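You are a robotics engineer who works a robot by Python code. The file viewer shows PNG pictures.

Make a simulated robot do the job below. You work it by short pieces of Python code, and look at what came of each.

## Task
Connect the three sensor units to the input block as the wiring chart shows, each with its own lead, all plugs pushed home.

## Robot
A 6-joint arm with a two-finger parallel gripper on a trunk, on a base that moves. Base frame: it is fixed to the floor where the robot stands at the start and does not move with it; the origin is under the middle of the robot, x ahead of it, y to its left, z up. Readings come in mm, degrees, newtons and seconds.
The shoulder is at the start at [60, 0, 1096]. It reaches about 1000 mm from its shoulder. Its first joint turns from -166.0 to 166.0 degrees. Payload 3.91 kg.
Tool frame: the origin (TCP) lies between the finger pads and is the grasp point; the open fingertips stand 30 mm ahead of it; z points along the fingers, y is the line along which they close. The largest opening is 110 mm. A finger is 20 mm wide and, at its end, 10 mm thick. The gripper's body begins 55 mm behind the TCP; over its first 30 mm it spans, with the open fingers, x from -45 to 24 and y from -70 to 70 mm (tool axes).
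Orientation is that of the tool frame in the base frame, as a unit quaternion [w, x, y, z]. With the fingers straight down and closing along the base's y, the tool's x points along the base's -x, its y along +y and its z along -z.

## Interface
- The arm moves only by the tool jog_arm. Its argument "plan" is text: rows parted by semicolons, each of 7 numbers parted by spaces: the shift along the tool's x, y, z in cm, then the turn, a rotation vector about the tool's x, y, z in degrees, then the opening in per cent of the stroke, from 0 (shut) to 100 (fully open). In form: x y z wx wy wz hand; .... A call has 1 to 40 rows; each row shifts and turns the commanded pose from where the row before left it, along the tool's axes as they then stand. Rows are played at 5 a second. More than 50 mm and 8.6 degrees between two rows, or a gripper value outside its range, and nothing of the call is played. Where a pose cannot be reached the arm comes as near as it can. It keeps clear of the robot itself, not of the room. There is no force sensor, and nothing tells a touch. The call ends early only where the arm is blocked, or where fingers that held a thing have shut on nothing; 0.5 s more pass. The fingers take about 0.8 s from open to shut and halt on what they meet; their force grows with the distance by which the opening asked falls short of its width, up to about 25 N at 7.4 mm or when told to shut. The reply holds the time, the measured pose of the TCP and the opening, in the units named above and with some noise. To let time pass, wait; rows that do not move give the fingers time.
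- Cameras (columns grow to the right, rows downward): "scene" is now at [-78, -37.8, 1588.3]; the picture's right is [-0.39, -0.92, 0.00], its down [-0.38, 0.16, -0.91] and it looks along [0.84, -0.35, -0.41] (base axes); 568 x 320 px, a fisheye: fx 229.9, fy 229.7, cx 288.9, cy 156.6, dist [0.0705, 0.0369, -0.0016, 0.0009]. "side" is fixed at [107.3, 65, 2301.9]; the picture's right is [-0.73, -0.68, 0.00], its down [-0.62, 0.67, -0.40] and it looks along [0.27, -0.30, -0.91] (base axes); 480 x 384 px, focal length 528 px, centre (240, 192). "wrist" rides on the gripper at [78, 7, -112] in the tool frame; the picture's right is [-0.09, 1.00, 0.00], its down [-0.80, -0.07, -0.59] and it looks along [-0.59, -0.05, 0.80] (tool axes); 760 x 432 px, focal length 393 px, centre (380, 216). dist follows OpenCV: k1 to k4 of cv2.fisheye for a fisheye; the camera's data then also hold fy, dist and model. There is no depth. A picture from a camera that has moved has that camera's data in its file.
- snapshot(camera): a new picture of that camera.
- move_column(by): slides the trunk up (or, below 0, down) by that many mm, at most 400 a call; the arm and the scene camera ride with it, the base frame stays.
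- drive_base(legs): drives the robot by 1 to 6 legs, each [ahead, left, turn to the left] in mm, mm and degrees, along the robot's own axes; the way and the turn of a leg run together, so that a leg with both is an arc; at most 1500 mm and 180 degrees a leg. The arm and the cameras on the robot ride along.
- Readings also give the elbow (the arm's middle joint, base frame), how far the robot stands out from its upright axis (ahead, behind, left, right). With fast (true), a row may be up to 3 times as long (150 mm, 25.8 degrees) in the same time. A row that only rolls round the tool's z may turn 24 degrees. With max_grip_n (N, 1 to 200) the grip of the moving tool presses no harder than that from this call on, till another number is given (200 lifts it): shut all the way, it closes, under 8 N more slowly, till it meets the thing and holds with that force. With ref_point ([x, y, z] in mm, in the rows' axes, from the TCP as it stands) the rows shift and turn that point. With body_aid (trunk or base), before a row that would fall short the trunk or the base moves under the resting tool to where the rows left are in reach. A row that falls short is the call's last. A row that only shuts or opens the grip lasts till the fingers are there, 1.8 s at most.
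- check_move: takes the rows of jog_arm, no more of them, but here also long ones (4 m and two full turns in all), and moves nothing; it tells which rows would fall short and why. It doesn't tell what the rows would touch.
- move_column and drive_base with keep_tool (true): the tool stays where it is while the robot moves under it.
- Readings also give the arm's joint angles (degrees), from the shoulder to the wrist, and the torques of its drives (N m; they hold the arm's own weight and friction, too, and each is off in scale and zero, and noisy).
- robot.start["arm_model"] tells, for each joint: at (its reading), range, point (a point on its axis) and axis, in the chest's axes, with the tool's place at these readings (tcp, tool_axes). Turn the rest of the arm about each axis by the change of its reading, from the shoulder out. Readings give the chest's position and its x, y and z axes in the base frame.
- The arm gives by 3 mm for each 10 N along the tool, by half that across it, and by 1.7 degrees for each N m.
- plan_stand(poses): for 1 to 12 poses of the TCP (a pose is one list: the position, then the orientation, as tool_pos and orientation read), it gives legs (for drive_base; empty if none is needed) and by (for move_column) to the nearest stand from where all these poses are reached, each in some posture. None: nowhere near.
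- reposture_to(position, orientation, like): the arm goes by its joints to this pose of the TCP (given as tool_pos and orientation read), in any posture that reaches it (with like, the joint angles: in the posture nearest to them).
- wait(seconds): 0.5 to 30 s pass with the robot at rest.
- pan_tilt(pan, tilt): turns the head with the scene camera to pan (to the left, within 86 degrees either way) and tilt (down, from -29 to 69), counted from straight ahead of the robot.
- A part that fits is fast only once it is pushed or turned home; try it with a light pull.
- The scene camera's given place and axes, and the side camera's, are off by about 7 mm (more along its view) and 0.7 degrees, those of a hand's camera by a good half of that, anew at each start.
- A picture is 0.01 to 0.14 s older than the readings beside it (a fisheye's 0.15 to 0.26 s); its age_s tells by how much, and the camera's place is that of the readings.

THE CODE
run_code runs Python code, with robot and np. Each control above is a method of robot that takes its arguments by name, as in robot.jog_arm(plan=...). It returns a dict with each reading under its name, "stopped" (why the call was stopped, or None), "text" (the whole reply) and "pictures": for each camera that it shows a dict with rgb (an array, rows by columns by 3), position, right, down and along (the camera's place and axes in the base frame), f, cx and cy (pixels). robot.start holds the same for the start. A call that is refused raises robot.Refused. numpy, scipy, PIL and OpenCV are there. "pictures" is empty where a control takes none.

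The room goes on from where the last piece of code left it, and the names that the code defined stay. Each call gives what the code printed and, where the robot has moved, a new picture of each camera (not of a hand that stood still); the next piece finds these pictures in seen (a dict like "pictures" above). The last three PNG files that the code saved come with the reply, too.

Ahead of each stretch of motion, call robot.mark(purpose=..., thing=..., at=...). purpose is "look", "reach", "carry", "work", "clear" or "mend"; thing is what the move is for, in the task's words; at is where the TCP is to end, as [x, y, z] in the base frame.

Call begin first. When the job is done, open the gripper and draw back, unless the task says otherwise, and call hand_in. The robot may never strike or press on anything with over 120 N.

Request:
begin()

```text
The code runs in /workdir/runs/start0.
time: 0.0
tool_pos: [302.6, 220.1, 1230.9]
orientation: [0.0, -0.001, 1.0, 0.001]
opening: 110.0
joint angles: [-53.7, 2.7, 0.0, 94.1, 0.0, 83.2, 53.7]
joint torques: [0.22, -6.98, -1.03, -8.1, -0.98, -0.03, -0.13]
elbow: [43.3, -24.1, 1529.4]
trunk travel left (down, up): [-511.0, 29.0]
robot x, y, heading: [-5.0, 2.4, 0.2]
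stands out: [353.0, 280.0, 308.0, 280.0]
chest position: [-0.3, 1.8, 1095.3]
chest axes: [[1.0, 0.0, 0.0001], [0.0, 1.0, -0.0005], [-0.0001, 0.0005, 1.0]]
head pan, tilt: [-22.7, 24.3]
at 0 s; pictures: scene, wrist, side
```

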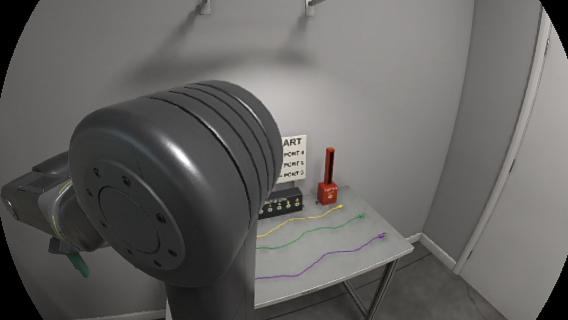

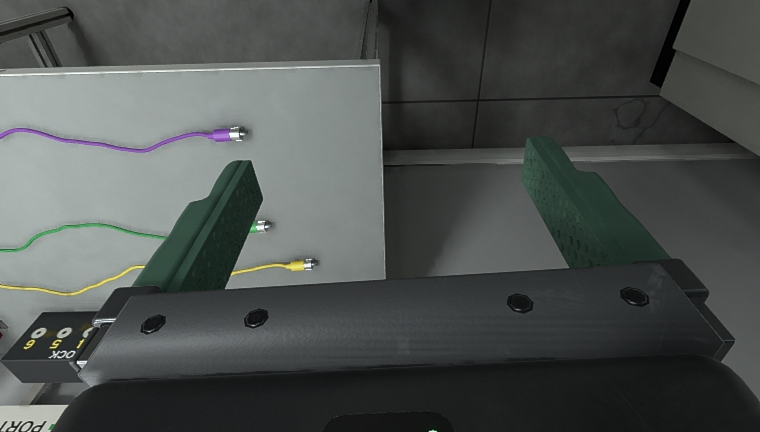

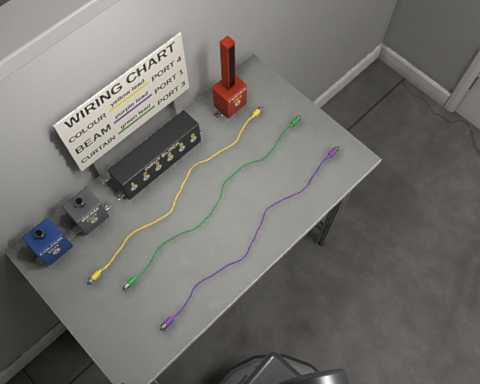

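```python
from PIL import Image
import cv2, json
s=robot.start
print(s.keys())
for k,v in s.items():
    if k not in('pictures','text'): print(k,v)
for c,p in s['pictures'].items():
    print(c,{k:v for k,v in p.items() if k!='rgb'})
def crop(p,box,scale,name):
    im=Image.fromarray(p['rgb'] if isinstance(p,dict) else p).crop(box)
    im=im.resize((int(im.width*scale),int(im.height*scale)),Image.BICUBIC); im.save(name)
crop(s['pictures']['side'],(0,20,280,300),4,'a.png')
crop(s['pictures']['scene'],(230,120,440,320),5,'b.png')
crop(s['pictures']['wrist'],(0,100,380,432),3,'c.png')
```

```text
dict_keys(['stopped', 'text', 'time', 'tool_pos', 'orientation', 'opening', 'joint angles', 'joint torques', 'elbow', 'trunk travel left (down, up)', 'robot x, y, heading', 'stands out', 'chest position', 'chest axes', 'head pan, tilt', 'pictures', 'arm_model'])
stopped None
time 0.0
tool_pos [302.6, 220.1, 1230.9]
orientation [0.0, -0.001, 1.0, 0.001]
opening 110.0
joint angles [-53.7, 2.7, 0.0, 94.1, 0.0, 83.2, 53.7]
joint torques [0.22, -6.98, -1.03, -8.1, -0.98, -0.03, -0.13]
elbow [43.3, -24.1, 1529.4]
trunk travel left (down, up) [-511.0, 29.0]
robot x, y, heading [-5.0, 2.4, 0.2]
stands out [353.0, 280.0, 308.0, 280.0]
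chest position [-0.3, 1.8, 1095.3]
chest axes [[1.0, 0.0, 0.0001], [0.0, 1.0, -0.0005], [-0.0001, 0.0005, 1.0]]
head pan, tilt [-22.7, 24.3]
arm_model {'at': [-53.66, 2.71, 0.0, 94.09, 0.0, 83.2, 53.66], 'range': [[-164.0, 164.0], [-84.0, 118.0], [0.0, 0.0], [2.0, 152.0], [-164.0, 164.0], [-115.0, 115.0], [-172.0, 172.0]], 'point': [[60.1, -0.4, -179.9], [60.1, -0.5, 0.1], [63.7, 4.4, 129.0], [42.5, -24.6, 432.0], [106.8, 62.9, 368.7], [303.3, 220.1, 339.8], [303.3, 220.1, 269.8]], 'axis': [[-0.0001, 0.0005, -1.0], [-0.8055, 0.5926, 0.0003], [0.0, 0.0, 0.0], [-0.8055, 0.5926, 0.0003], [0.5884, 0.7999, -0.118], [-0.8055, 0.5926, 0.0003], [0.0, 0.0005, -1.0]], 'slides': [False, False, False, False, False, False, False], 'tcp': [303.3, 220.2, 134.8], 'tool_axes': [[-1.0, 0.0, 0.0], [0.0, 1.0, 0.0005], [0.0, 0.0005, -1.0]]}
scene {'position': array([ -78. ,  -37.8, 1588.3]), 'right': array([-3.861e-01, -9.225e-01,  4.000e-04]), 'down': array([-0.3797,  0.1585, -0.9114]), 'along': array([ 0.8407, -0.352 , -0.4115]), 'f': 229.9, 'cx': 288.9, 'cy': 156.6, 'fy': 229.7, 'dist': array([ 0.0705,  0.0369, -0.0016,  0.0009]), 'model': 'fisheye', 'age_s': 0.171}
wrist {'position': array([ 224.7,  228.3, 1341.4]), 'right': array([ 0.088 ,  0.9961, -0.001 ]), 'down': array([ 0.8021, -0.0702,  0.593 ]), 'along': array([ 0.5907, -0.0531, -0.8052]), 'f': 393.4, 'cx': 380.0, 'cy': 216.0, 'age_s': 0.069}
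side {'position': array([ 107.3,   65. , 2301.9]), 'right': array([-0.735 , -0.6781,  0.    ]), 'down': array([-0.6204,  0.6724, -0.4036]), 'along': array([ 0.2737, -0.2967, -0.9149]), 'f': 527.5, 'cx': 240.0, 'cy': 192.0, 'age_s': 0.095}
at 0 s; pictures: a.png, b.png, c.png
```

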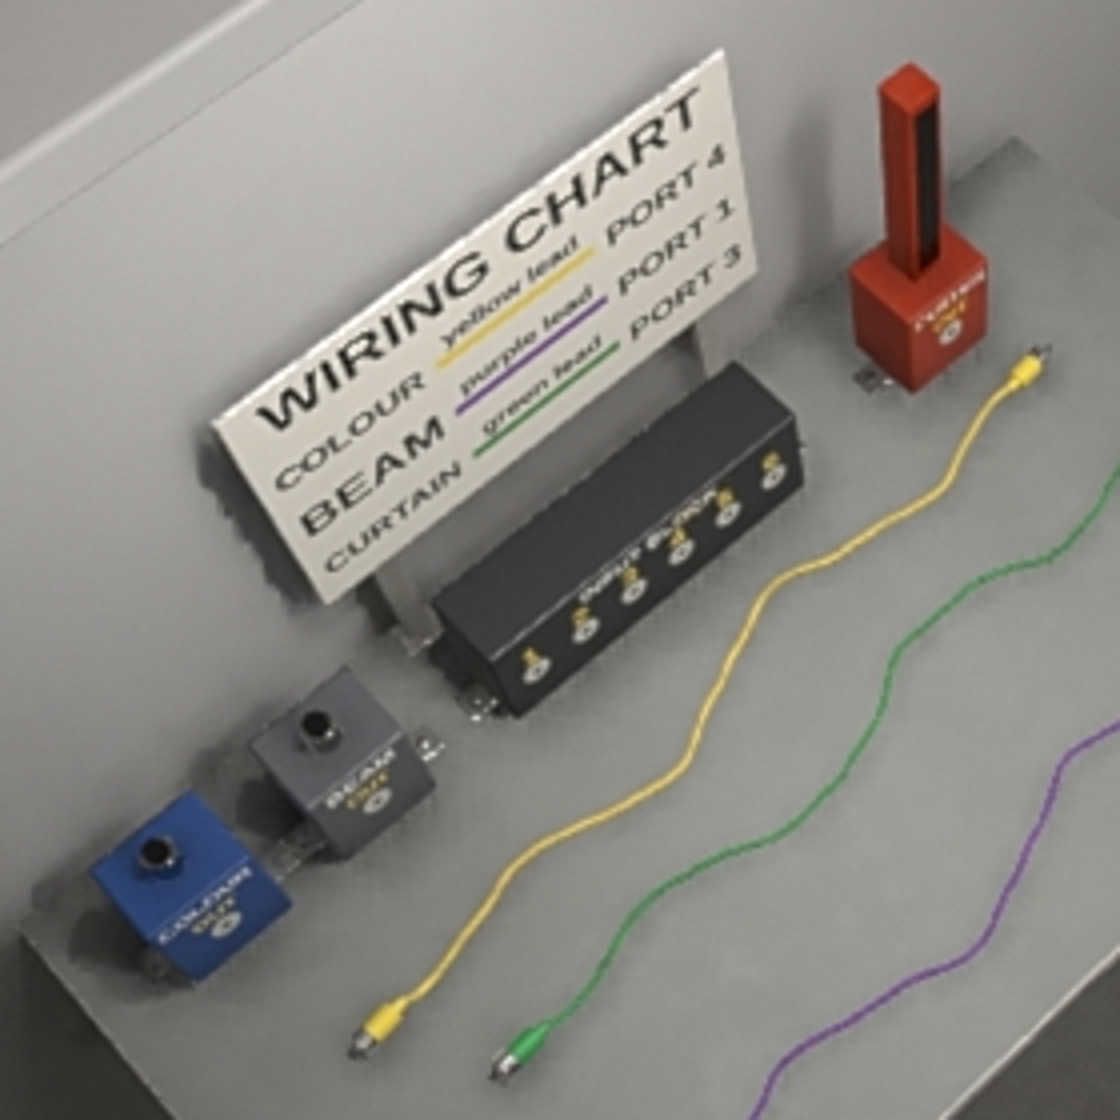

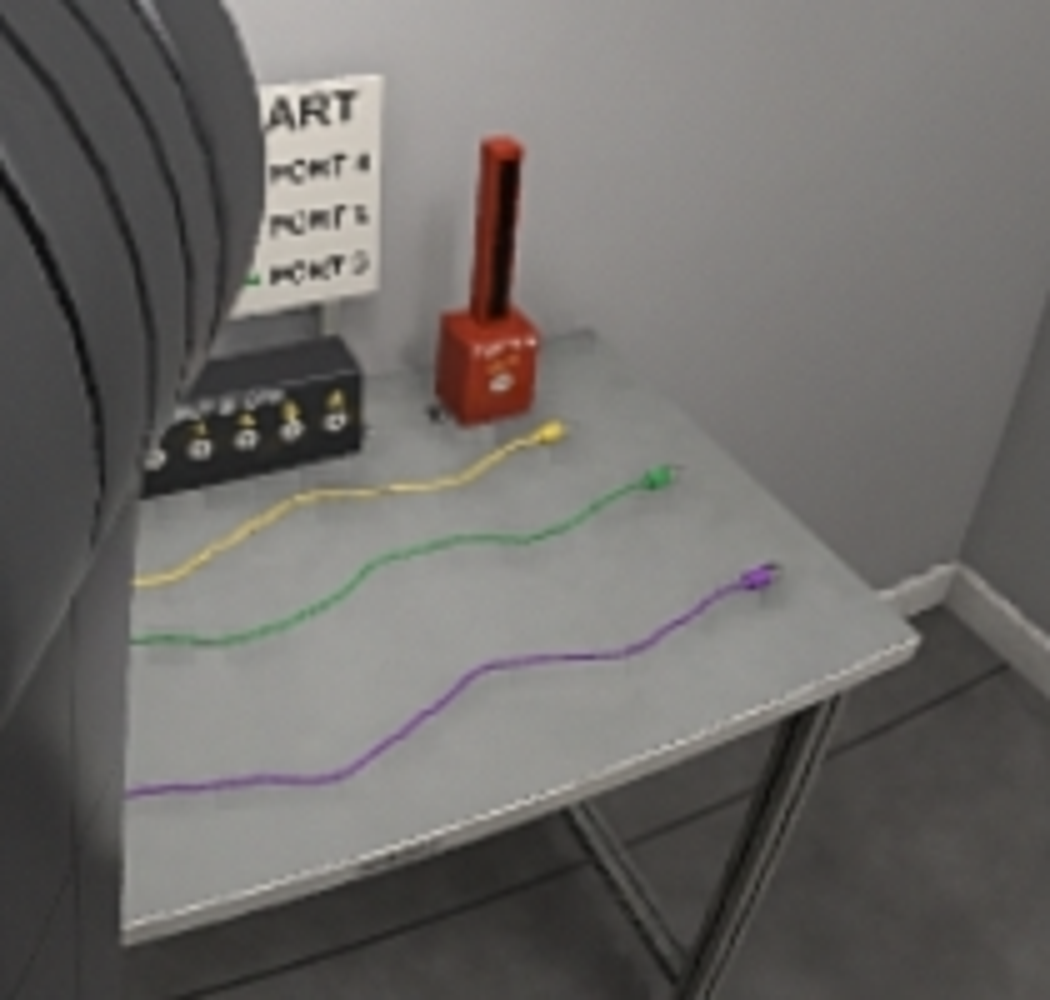

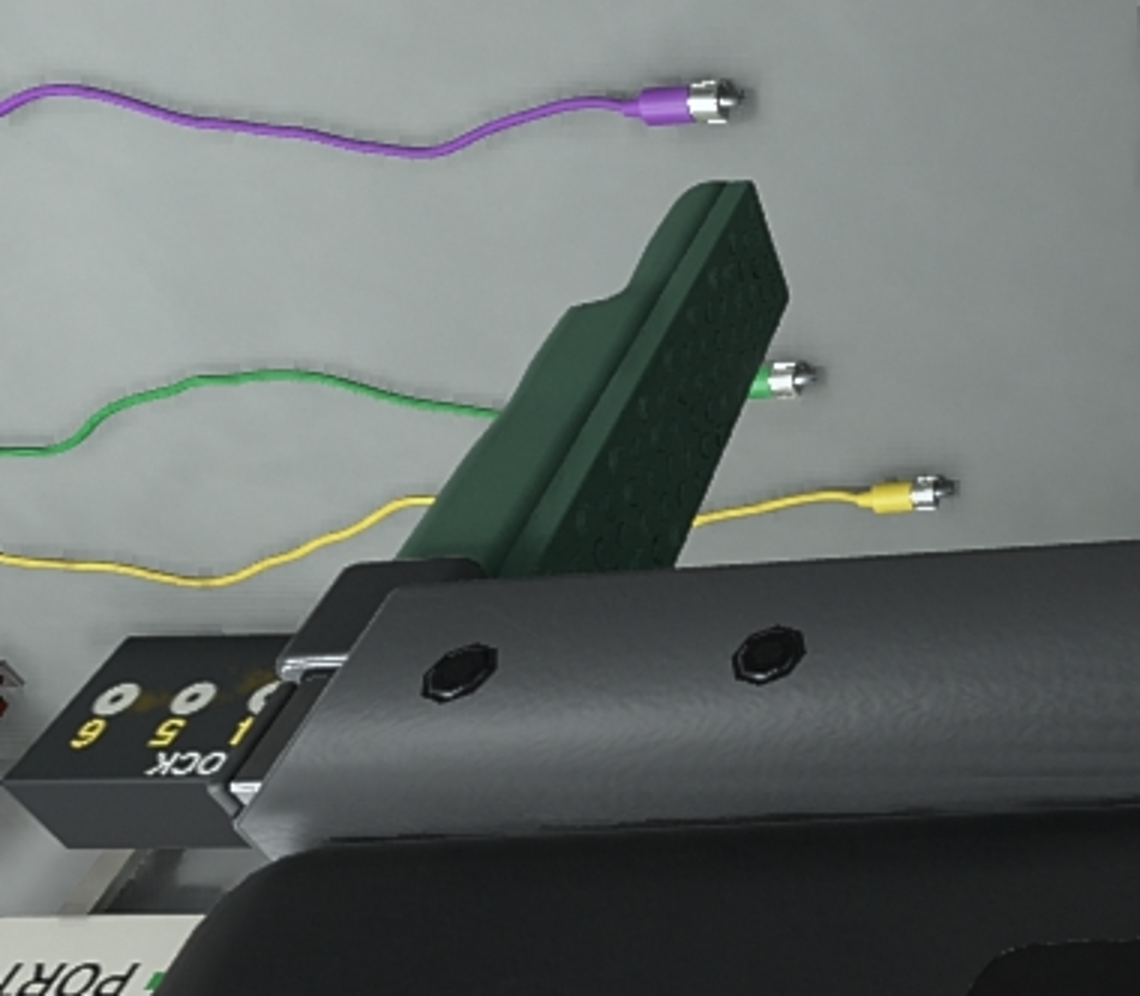

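```python
from scipy.spatial.transform import Rotation as Rot
def snap(cam,n=1):
    ps=[robot.snapshot(camera=cam)['pictures'][cam] for i in range(n)]
    p=dict(ps[-1]); p['rgb']=np.mean([q['rgb'].astype(float) for q in ps],0).round().astype(np.uint8)
    for k in('position','right','down','along'): p[k]=np.mean([q[k] for q in ps],0)
    return p
def ray(p,u,v):
    if p.get('model')=='fisheye':
        K=np.array([[p['f'],0,p['cx']],[0,p['fy'],p['cy']],[0,0,1]])
        x,y=cv2.fisheye.undistortPoints(np.array([[[u,v]]],float),K,np.array(p['dist'],float))[0,0]
    else: x,y=(u-p['cx'])/p['f'],(v-p['cy'])/p['f']
    d=x*np.array(p['right'])+y*np.array(p['down'])+np.array(p['along'])
    return np.array(p['position'],float),d/np.linalg.norm(d)
def proj(p,X):
    d=np.array(X,float)-p['position']; c=np.array([d@p['right'],d@p['down'],d@p['along']])
    if p.get('model')=='fisheye':
        K=np.array([[p['f'],0,p['cx']],[0,p['fy'],p['cy']],[0,0,1]])
        return cv2.fisheye.distortPoints(np.array([[c[:2]/c[2]]]),K,np.array(p['dist'],float))[0,0]
    return np.array([p['cx']+p['f']*c[0]/c[2],p['cy']+p['f']*c[1]/c[2]])
def tri(*obs):
    A=np.zeros((3,3));b=np.zeros(3);rs=[ray(*o) for o in obs]
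    for o,d in rs:
        M=np.eye(3)-np.outer(d,d);A+=M;b+=M@o
    X=np.linalg.solve(A,b)
    return X.round(1),[round(float(np.linalg.norm(np.cross(X-o,d))),1) for o,d in rs]
def onz(p,u,v,z):
    o,d=ray(p,u,v); return o+d*(z-o[2])/d[2]
def grid(p,box,scale,name,step=10):
    from PIL import ImageDraw
    im=Image.fromarray(p['rgb']).crop(box); im=im.resize((int(im.width*scale),int(im.height*scale)),Image.BICUBIC)
    d=ImageDraw.Draw(im)
    for u in range((box[0]//step+1)*step,box[2],step):
        x=(u-box[0])*scale; d.line([x,0,x,8],fill=(255,0,0)); d.text((x+2,8),str(u),fill=(255,0,0))
        for v in range((box[1]//step+1)*step,box[3],step):
            y=(v-box[1])*scale; d.point([(x,y),(x+1,y),(x,y+1),(x-1,y),(x,y-1)],fill=(255,0,0))
    for v in range((box[1]//step+1)*step,box[3],step):
        y=(v-box[1])*scale; d.line([0,y,8,y],fill=(255,0,0)); d.text((10,y-5),str(v),fill=(255,0,0))
    im.save(name)
S0=snap('side',8);C0=snap('scene',8);W0=snap('wrist',6)
crop(S0,(0,0,480,384),3,'a.png')
crop(C0,(140,110,440,320),5,'b.png')
crop(W0,(0,0,760,432),2,'c.png')
print(S0['position'],C0['position'],W0['position'])
```

```text
[ 107.3   65.  2301.9] [ -78.   -37.8 1588.3] [ 224.7  228.3 1341.4]
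at 0 s; pictures: a.png, b.png, c.png
```

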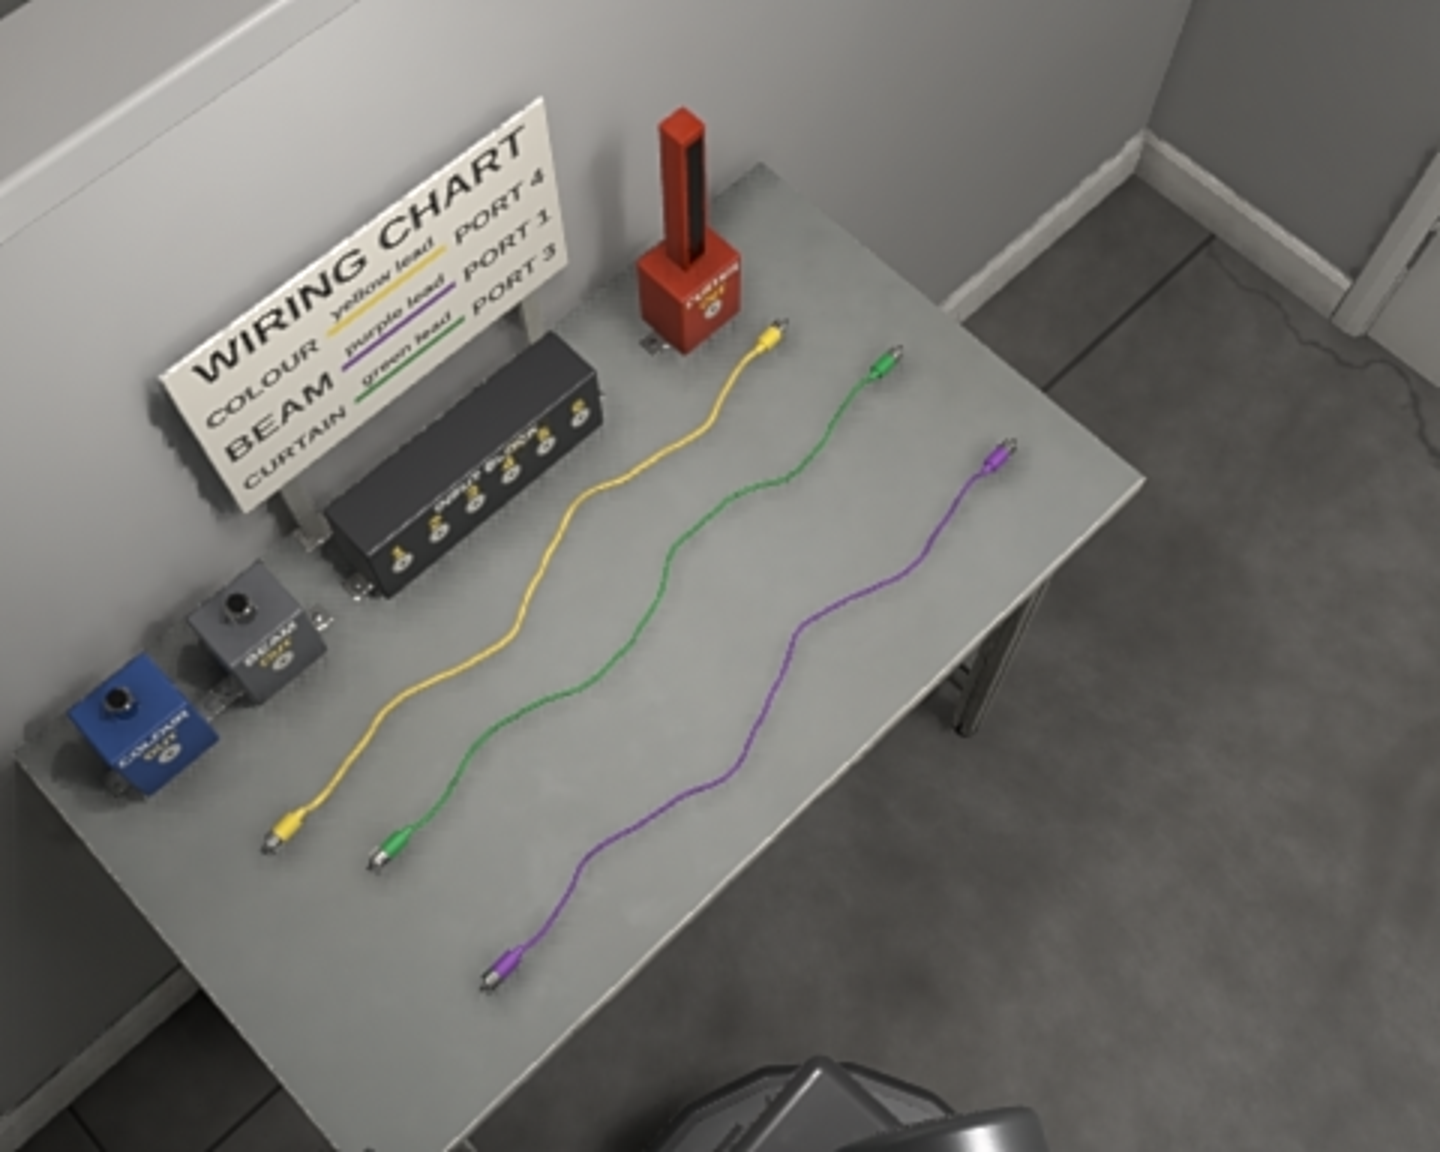

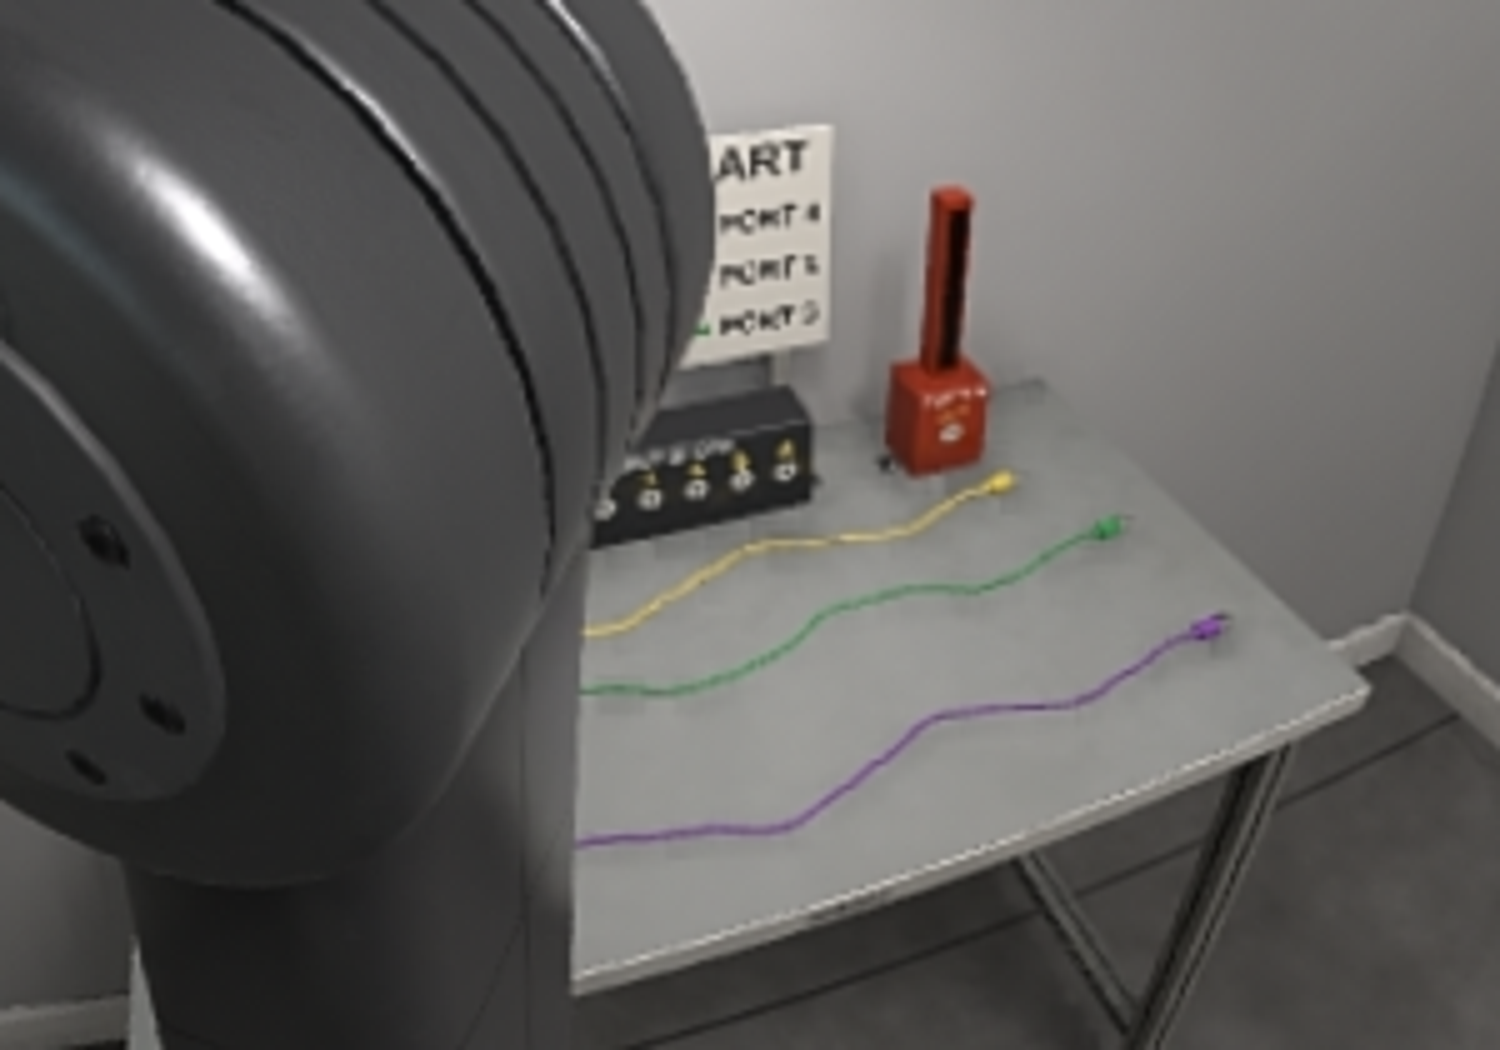

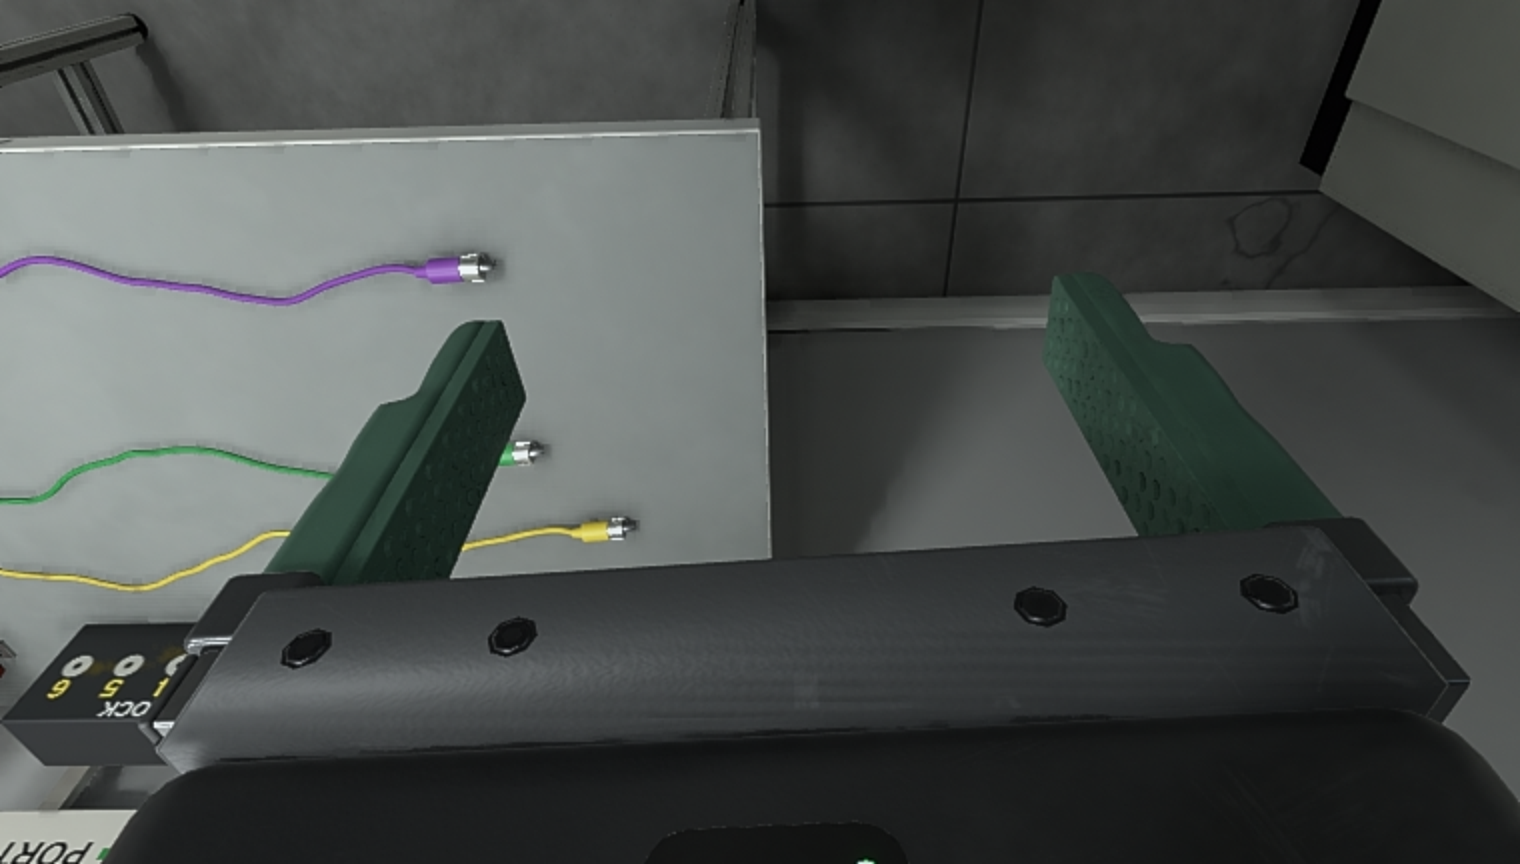

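```python
s_=lambda u,v:(S0,u/3,v/3); c_=lambda u,v:(C0,140+u/5,110+v/5); w_=lambda u,v:(W0,u/2,v/2)
print('purple L body',tri(s_(507,965),w_(443,270)))
print('yellow L body',tri(s_(288,827),w_(594,531)))
print('green L nut',tri(s_(381,857),w_(523,453)))
print('purple R body',tri(s_(998,459),c_(1209,627)))
print('green R body',tri(s_(885,366),c_(1107,528)))
print('yellow R body',tri(s_(770,338),c_(1001,483)))
print('port6',tri(s_(580,417),c_(786,471),w_(77,666)))
print('port5',tri(s_(546,445),c_(741,480),w_(129,665)))
print('port4',tri(s_(511,474),c_(696,489)))
print('port3',tri(s_(475,502),c_(651,498)))
print('curtain',tri(s_(712,309),c_(951,432)))
print('table corner',tri(s_(1144,479),c_(1369,688)))
for z in (800,820,840):
  print(z,[onz(*s_(*q),z).round() for q in[(1144,479),(763,163),(15,757),(450,1145)]], onz(*w_(759,130),z).round())
```

```text
purple L body (array([417. ,   9.3, 881.1]), [1.4, 1.4])
yellow L body (array([653.4,  56.6, 877.5]), [1.5, 1.5])
green L nut (array([571.5,  18.4, 874.5]), [0.3, 0.3])
purple R body (array([ 406.8, -669.3,  907.4]), [1.0, 1.0])
green R body (array([ 560.4, -676.9,  904. ]), [0.8, 0.8])
yellow R body (array([ 670.9, -626.4,  899. ]), [2.9, 2.9])
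port6 (array([ 746.7, -422.6,  913. ]), [4.3, 10.0, 6.2])
port5 (array([ 749.5, -376.5,  913.1]), [4.2, 10.2, 6.5])
port4 (array([ 738.4, -325.4,  934.8]), [5.1, 5.1])
port3 (array([ 743.1, -281.9,  933. ]), [5.8, 5.8])
curtain (array([ 721.2, -593.2,  938.8]), [3.6, 3.6])
table corner (array([ 289.3, -755.4,  895.2]), [0.9, 0.9])
800 [array([ 301., -812.,  800.]), array([ 878., -845.,  800.]), array([936., 194., 800.]), array([357., 151., 800.])] [373. 214. 800.]
820 [array([ 298., -800.,  820.]), array([ 868., -833.,  820.]), array([925., 192., 820.]), array([353., 150., 820.])] [367. 214. 820.]
840 [array([ 296., -788.,  840.]), array([ 858., -821.,  840.]), array([914., 190., 840.]), array([350., 149., 840.])] [362. 215. 840.]
at 0 s; pictures: none, as the robot has not moved
```

```python
rs=[robot.snapshot(camera='wrist') for i in range(6)]
print(rs[0].keys()); print(rs[0]['text'])
for r in rs: print(r.get('tool_pos'),r.get('orientation'),r['pictures']['wrist']['position'],r['pictures']['wrist']['along'],r.get('joint torques'))
for n,q in dict(colour=(170,754),beam=(283,660),p1=(402,562),p2=(438,532),p3=(475,502),p4=(511,474),p5=(546,445),p6=(580,417),curt=(712,309)).items():
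    print(n,onz(*s_(*q),920).round())
for n,q in dict(YLtip=(265,851),YLback=(300,815),YRtip=(787,320),YRback=(761,347),GLt=(370,868),GLb=(408,833),GRt=(902,346),GRb=(875,375),PLt=(483,991),PLb=(518,953),PRt=(1016,440),PRb=(987,470)).items():
    print(n,onz(*s_(*q),885).round())
def Rtool(yaw,tilt):
    # plug axis (forward) heading yaw; fingers lean forward by tilt
    R0=np.diag([-1.,1,-1])
    return Rot.from_euler('z',yaw,degrees=True).as_matrix()@Rot.from_euler('y',-tilt,degrees=True).as_matrix()@R0
def quat(R):
    x,y,z,w=Rot.from_matrix(R).as_quat(); return [w,x,y,z]
def q2R(q): return Rot.from_quat([q[1],q[2],q[3],q[0]]).as_matrix()
print(Rtool(0,15))
poses=[list(p)+quat(Rtool(y,15)) for p,y in[((653,57,900),90),((571,5,900),90),((417,9,900),90),((675,-635,900),-90),((565,-685,900),-90),((410,-680,900),-90),((735,90,940),-3),((720,-325,940),-3),((700,-600,940),-3)]]
print(robot.plan_stand(poses=[[float(x) for x in p] for p in poses])['text'])
grid(W0,(200,140,300,220),10,'a.png');grid(W0,(500,120,600,200),10,'b.png');grid(W0,(195,115,265,155),14,'c.png')
```

```text
dict_keys(['stopped', 'text', 'taken', 'pictures'])
taken
None None [ 224.7  228.3 1341.4] [ 0.5907 -0.0531 -0.8052] None
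None None [ 224.7  228.3 1341.4] [ 0.5907 -0.0531 -0.8052] None
None None [ 224.7  228.3 1341.4] [ 0.5907 -0.0531 -0.8052] None
None None [ 224.7  228.3 1341.4] [ 0.5907 -0.0531 -0.8052] None
None None [ 224.7  228.3 1341.4] [ 0.5907 -0.0531 -0.8052] None
None None [ 224.7  228.3 1341.4] [ 0.5907 -0.0531 -0.8052] None
colour [768.  86. 920.]
beam [762. -44. 920.]
p1 [ 755. -187.  920.]
p2 [ 753. -233.  920.]
p3 [ 750. -279.  920.]
p4 [ 746. -324.  920.]
p5 [ 744. -371.  920.]
p6 [ 741. -416.  920.]
curt [ 731. -599.  920.]
YLtip [650.  87. 885.]
YLback [652.  43. 885.]
YRtip [ 679. -659.  885.]
YRback [ 677. -616.  885.]
GLt [568.  33. 885.]
GLb [567. -13. 885.]
GRt [ 570. -717.  885.]
GRb [ 568. -671.  885.]
PLt [414.  39. 885.]
PLb [415.  -5. 885.]
PRt [ 412. -710.  885.]
PRb [ 413. -663.  885.]
[[-0.96592583  0.          0.25881905]
 [ 0.          1.          0.        ]
 [-0.25881905  0.         -0.96592583]]
legs: [[75.0, -225.0, 0.0]]
by: 0.0
at 0 s; pictures: scene, wrist, side, a.png, b.png, c.png
```

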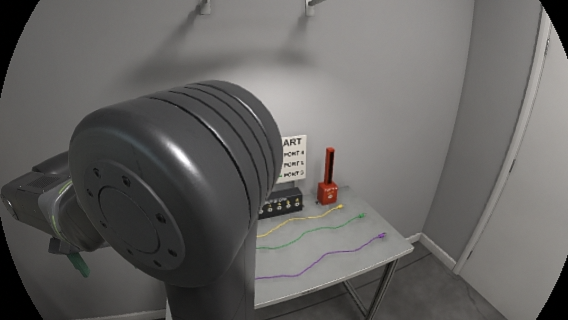

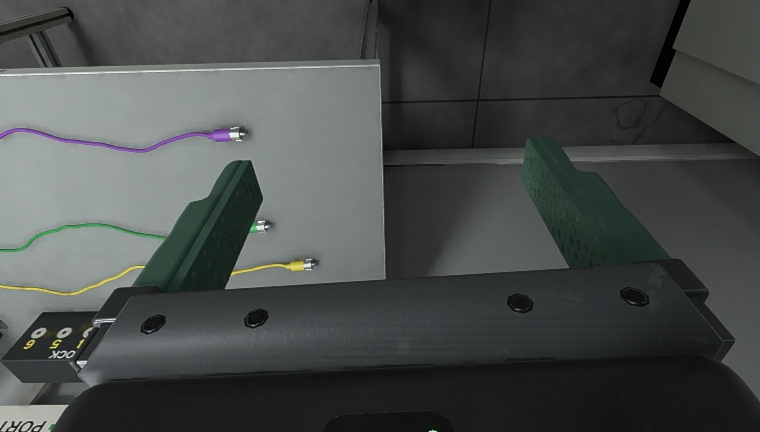

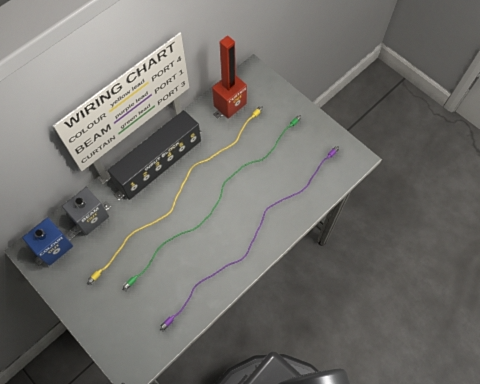

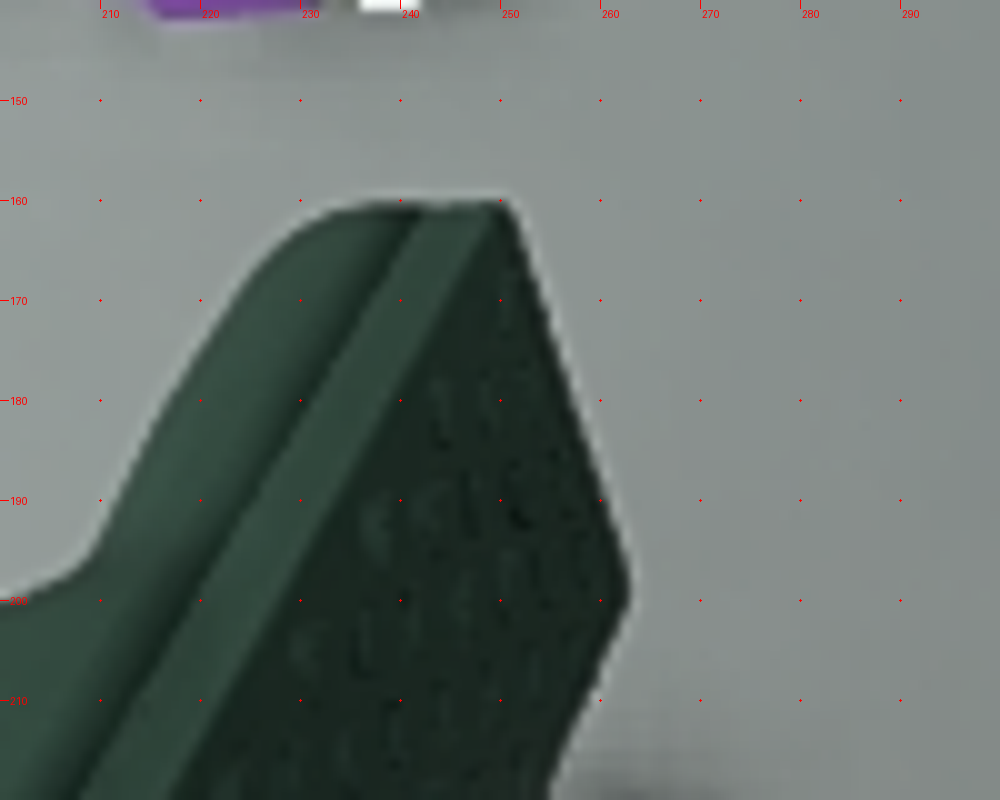

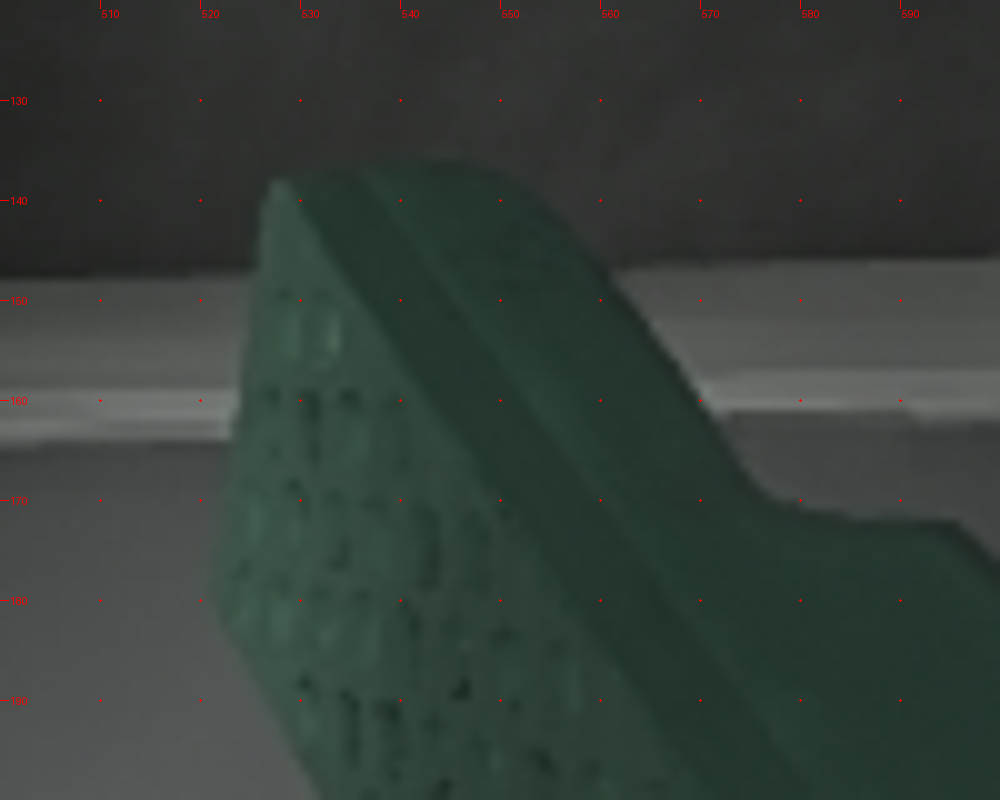

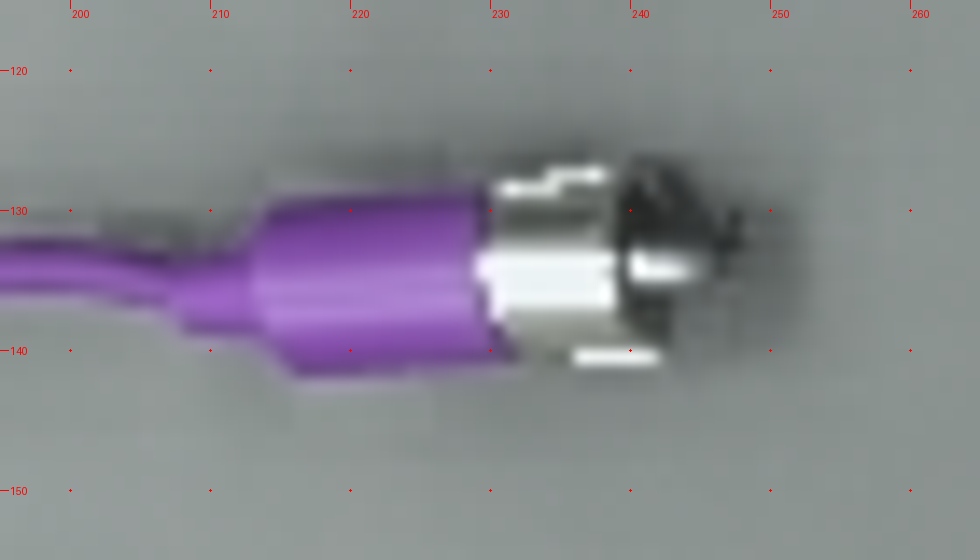

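```python
from scipy.optimize import least_squares
R=q2R(s['orientation']);P=np.array(s['tool_pos'])
Rc=np.array([W0['right'],W0['down'],W0['along']]).T
print(R.T@(W0['position']-P)); print((R.T@Rc).T)
for X,uv in[((10,-55,30),(250.5,160.2)),((-10,-55,30),(263.2,199)),((10,55,30),(527,137.5)),((-10,55,30),(521,180.5))]:
    print(proj(W0,P+R@np.array(X)).round(1),proj(W0,W0['position']+R@(np.array(X)-[78,7,-112])).round(1),uv)
AM=s['arm_model']
def fk(q):
    p=np.array(AM['tcp'],float);Rr=np.array(AM['tool_axes']).T
    for i in range(6,-1,-1):
        if i==2: continue
        a=np.array(AM['axis'][i]);a=a/np.linalg.norm(a);M=Rot.from_rotvec(a*np.radians(q[i]-AM['at'][i])).as_matrix();o=np.array(AM['point'][i])
        p=o+M@(p-o);Rr=M@Rr
    return p,Rr
def ik(p,Rr,chest,q0=(0,30,0,70,0,70,0)):
    def f(q):
        a,b=fk(q);return np.r_[a+chest-p,300*Rot.from_matrix(b@Rr.T).as_rotvec(),q[2]]
    r=least_squares(f,q0);return r.x.round(0),round(float(np.abs(r.fun).max()),1)
for ch in([0,-250,1095],[30,-240,1095]):
  for p in poses: print(p[:3],ik(np.array(p[:3]),q2R(p[3:]),np.array(ch)))
```

```text
[  77.88322323    8.57676645 -110.48322323]
[[-0.08999202  0.99591802  0.00299202]
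 [-0.80195918 -0.07061792 -0.59314082]
 [-0.59059101 -0.05589158  0.80509101]]
[237.5 154.8] [242.5 152.9] (250.5, 160.2)
[251.7 196.5] [256.2 194.5] (263.2, 199)
[517.8 132. ] [520.8 130.3] (527, 137.5)
[512.2 176.9] [515. 175.] (521, 180.5)
[653, 57, 900] (array([-29.,  63.,   0.,  56.,  16.,  54., -70.]), 0.0)
[571, 5, 900] (array([-28.,  54.,  -0.,  76.,  19.,  44., -75.]), 0.0)
[417, 9, 900] (array([-38.,  44.,   0., 101.,  26.,  28., -74.]), 0.0)
[675, -635, 900] (array([ 23.,  70.,  -0.,  46., -16.,  58.,  75.]), 0.0)
[565, -685, 900] (array([ 31.,  63.,   0.,  64., -18.,  47.,  70.]), 0.0)
[410, -680, 900] (array([ 40.,  52.,   0.,  90., -23.,  30.,  69.]), 0.0)
[735, 90, 940] (array([-34.,  69.,  -0.,  41., -11.,  58.,  42.]), 0.0)
[720, -325, 940] (array([ 1., 57., -0., 66., -1., 42.,  3.]), 0.0)
[700, -600, 940] (array([ 25.,  64.,   0.,  48.,   7.,  54., -25.]), 0.0)
[653, 57, 900] (array([-29.,  60.,   0.,  63.,  17.,  51., -71.]), 0.0)
[571, 5, 900] (array([-29.,  52.,  -0.,  82.,  20.,  40., -76.]), 0.0)
[417, 9, 900] (array([-40.,  43.,  -0., 105.,  28.,  25., -75.]), 0.0)
[675, -635, 900] (array([ 25.,  68.,   0.,  52., -17.,  55.,  74.]), 0.0)
[565, -685, 900] (array([ 34.,  61.,  -0.,  68., -18.,  44.,  69.]), 0.0)
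[410, -680, 900] (array([ 44.,  51.,   0.,  92., -24.,  28.,  67.]), 0.0)
[735, 90, 940] (array([-35.,  65.,  -0.,  51., -11.,  53.,  44.]), 0.0)
[720, -325, 940] (array([ 2., 54.,  0., 72., -1., 39.,  2.]), 0.0)
[700, -600, 940] (array([ 27.,  62.,  -0.,  53.,   8.,  52., -28.]), 0.0)
at 0 s; pictures: none, as the robot has not moved
```

```python
LOG=[]
def show(r):
    print({k:r[k] for k in('stopped','time','tool_pos','orientation','opening','joint angles','joint torques','chest position')})
views={}
def keep(name,r,n=4):
    p=snap('wrist',n); p['P']=np.array(r['tool_pos']);p['R']=q2R(r['orientation']);p['r']=r;views[name]=p
    Rc=np.array([p['right'],p['down'],p['along']]).T
    print(name,'cam in tool',(p['R'].T@(p['position']-p['P'])).round(1),Rot.from_matrix(p['R'].T@Rc).as_rotvec(degrees=True).round(2))
    return p
W0['P']=P;W0['R']=R;W0['r']=s;views['w0']=W0
print(Rot.from_matrix(R.T@Rc).as_rotvec(degrees=True).round(2))
robot.mark(purpose='reach',thing='yellow lead',at=[318,-25,1231])
r=robot.drive_base(legs=[[15,-245,0]]);print(r['text'])
W1=keep('w1',r);crop(W1,(0,0,760,432),2,'a.png')
```

```text
[-27.37 -30.23  91.57]
time: 1.9
tool_pos: [317.2, -19.9, 1230.1]
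orientation: [0.0, -0.003, 1.0, 0.0]
opening: 110.0
joint angles: [-53.7, 2.8, 0.0, 94.1, 0.0, 83.2, 53.6]
joint torques: [0.55, -8.03, -0.48, -7.88, -1.04, 0.08, -0.11]
elbow: [59.1, -268.4, 1530.1]
trunk travel left (down, up): [-511.0, 29.0]
robot x, y, heading: [15.9, -249.1, 0.2]
stands out: [353.0, 280.0, 309.0, 280.0]
chest position: [16.7, -243.1, 1096.6]
chest axes: [[1.0, 0.0049, 0.0], [-0.0049, 1.0, -0.0011], [-0.0001, 0.0011, 1.0]]
head pan, tilt: [-22.7, 24.3]
w1 cam in tool [  76.7    6.7 -110.6] [-27.51 -30.25  91.47]
at 2 s; pictures: scene, wrist, side, a.png
```

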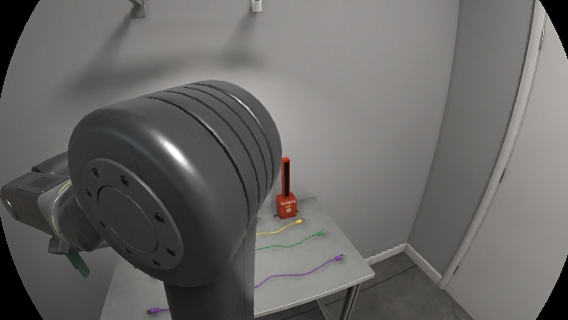

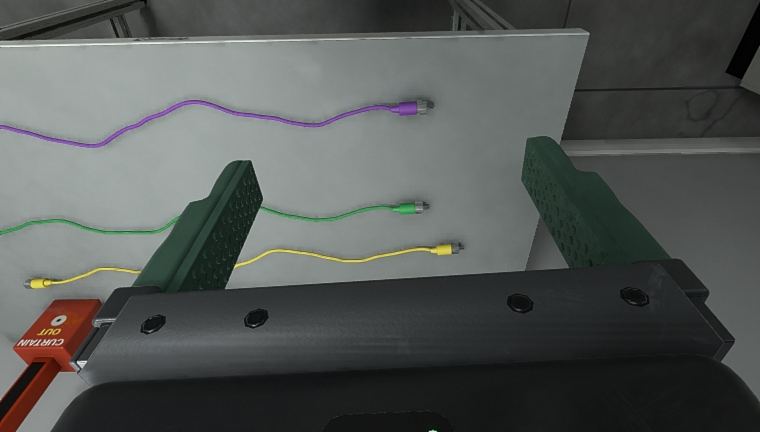

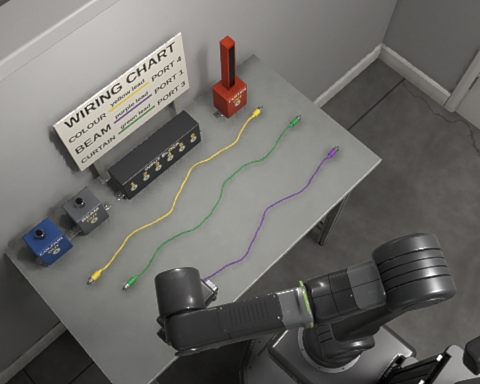

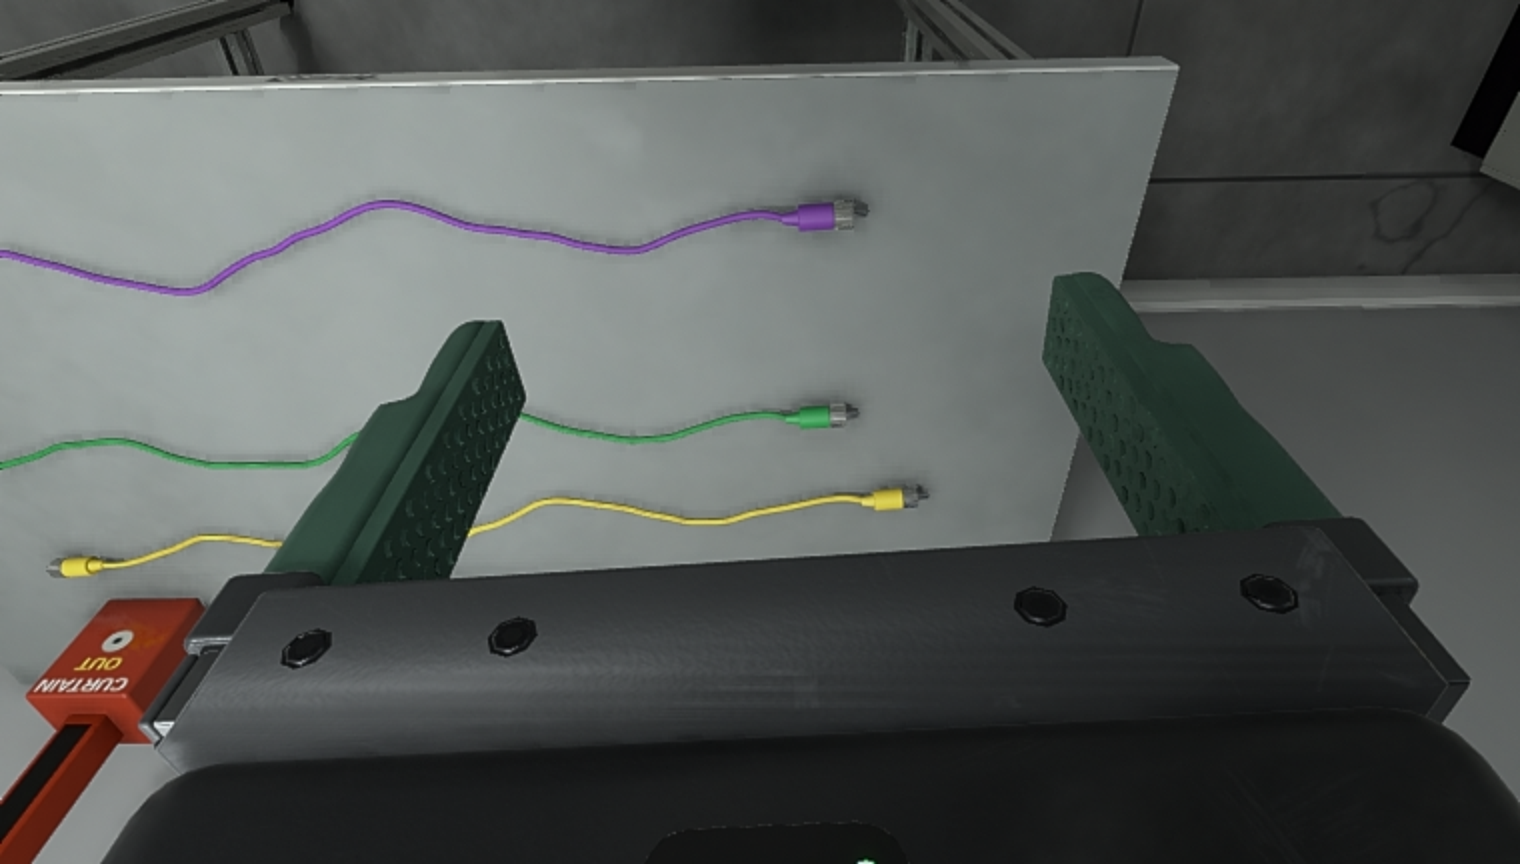

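```python
from scipy.spatial.transform import Slerp
from scipy.interpolate import CubicSpline
def rows_from(P0,R0,seq):
    out=[];Pc,Rc_=np.array(P0,float),R0
    for Pn,Rn,h in seq:
        d=Rc_.T@(Pn-Pc)/10;w=Rot.from_matrix(Rc_.T@Rn).as_rotvec(degrees=True)
        out.append(' '.join('%.4f'%x for x in[*d,*w])+' %.2f'%h);Pc,Rc_=Pn,Rn
    return '; '.join(out)
def path(P0,R0,h0,wps,step=38,astep=7.0,nmin=1,ease=True,rad=0.35):
    # wps: (P,R,hand%); corners are rounded, speed is eased
    Ps=np.array([P0]+[w[0] for w in wps],float);Rs=Rot.from_matrix([R0]+[w[1] for w in wps]);hs=[h0]+[w[2] for w in wps]
    L=[max(np.linalg.norm(Ps[i+1]-Ps[i])/step,np.degrees((Rs[i].inv()*Rs[i+1]).magnitude())/astep,1e-3) for i in range(len(wps))]
    T=np.r_[0,np.cumsum(L)];sl=Slerp(T,Rs)
    def pos(t):
        for i in range(1,len(T)-1):
            w=rad*min(L[i-1],L[i])
            if abs(t-T[i])<w:
                a=Ps[i]+(Ps[i-1]-Ps[i])*w/L[i-1];b=Ps[i]+(Ps[i+1]-Ps[i])*w/L[i];u=(t-T[i]+w)/(2*w)
                return (1-u)**2*a+2*u*(1-u)*Ps[i]+u*u*b
        return np.array([np.interp(t,T,Ps[:,k]) for k in range(3)])
    n=max(nmin,1)
    while True:
        w=np.array([min(1,(i+1)/2.5,(n-i)/2.5) if ease else 1 for i in range(n)])
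        if T[-1]*w.max()/w.sum()<=1.0: break
        n+=1
    ts=np.minimum(np.cumsum(w)/w.sum()*T[-1],T[-1])
    return [(pos(t),sl(t).as_matrix(),float(np.interp(t,T,hs))) for t in ts]
ST=dict(P=np.array(r['tool_pos']),R=q2R(r['orientation']),h=100.0)
def go(wps,tail=(),grip=None,**k):
    seq=path(ST['P'],ST['R'],ST['h'],[(np.array(w[0],float),w[1],w[2]) for w in wps],**k) if wps else []
    last=seq[-1] if seq else (ST['P'],ST['R'],ST['h'])
    seq+=[(last[0],last[1],h) for h in tail]
    kw={} if grip is None else dict(max_grip_n=grip)
    r=robot.jog_arm(plan=rows_from(ST['P'],ST['R'],seq),**kw)
    ST.update(P=seq[-1][0],R=seq[-1][1],h=seq[-1][2]);LOG.append((dict(ST),r))
    show(r);print(len(seq),'rows; err',(np.array(r['tool_pos'])-ST['P']).round(1),Rot.from_matrix(q2R(r['orientation'])@ST['R'].T).as_rotvec(degrees=True).round(2))
    return r
print(W1['position'],W1['right'],W1['along'])
robot.mark(purpose='reach',thing='yellow lead',at=[560,-340,1050])
r=go([((560,-340,1050),Rtool(-20,15),65)])
W2=keep('w2',r);crop(W2,(0,0,760,432),2,'a.png');print(W2['position'],r['pictures'].keys())
```

```text
[ 240.5  -13.7 1340.7] [ 0.0823  0.9967 -0.0021] [ 0.5925 -0.0506 -0.804 ]
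{'stopped': None, 'time': 5.8, 'tool_pos': [562.3, -339.3, 1050.8], 'orientation': [0.127, 0.173, 0.976, -0.025], 'opening': 71.1, 'joint angles': [1.7, 29.7, 0.0, 96.1, -7.7, 40.2, 24.0], 'joint torques': [0.38, -15.99, -0.78, -5.95, -0.85, -0.27, -0.08], 'chest position': [16.8, -243.6, 1096.3]}
14 rows; err [2.3 0.7 0.8] [-0.22  0.21 -0.14]
w2 cam in tool [  78.8    6.1 -111. ] [-27.79 -30.18  91.46]
[ 466.3 -297.1 1137.8] dict_keys([])
at 6 s; pictures: scene, wrist, side, a.png
```

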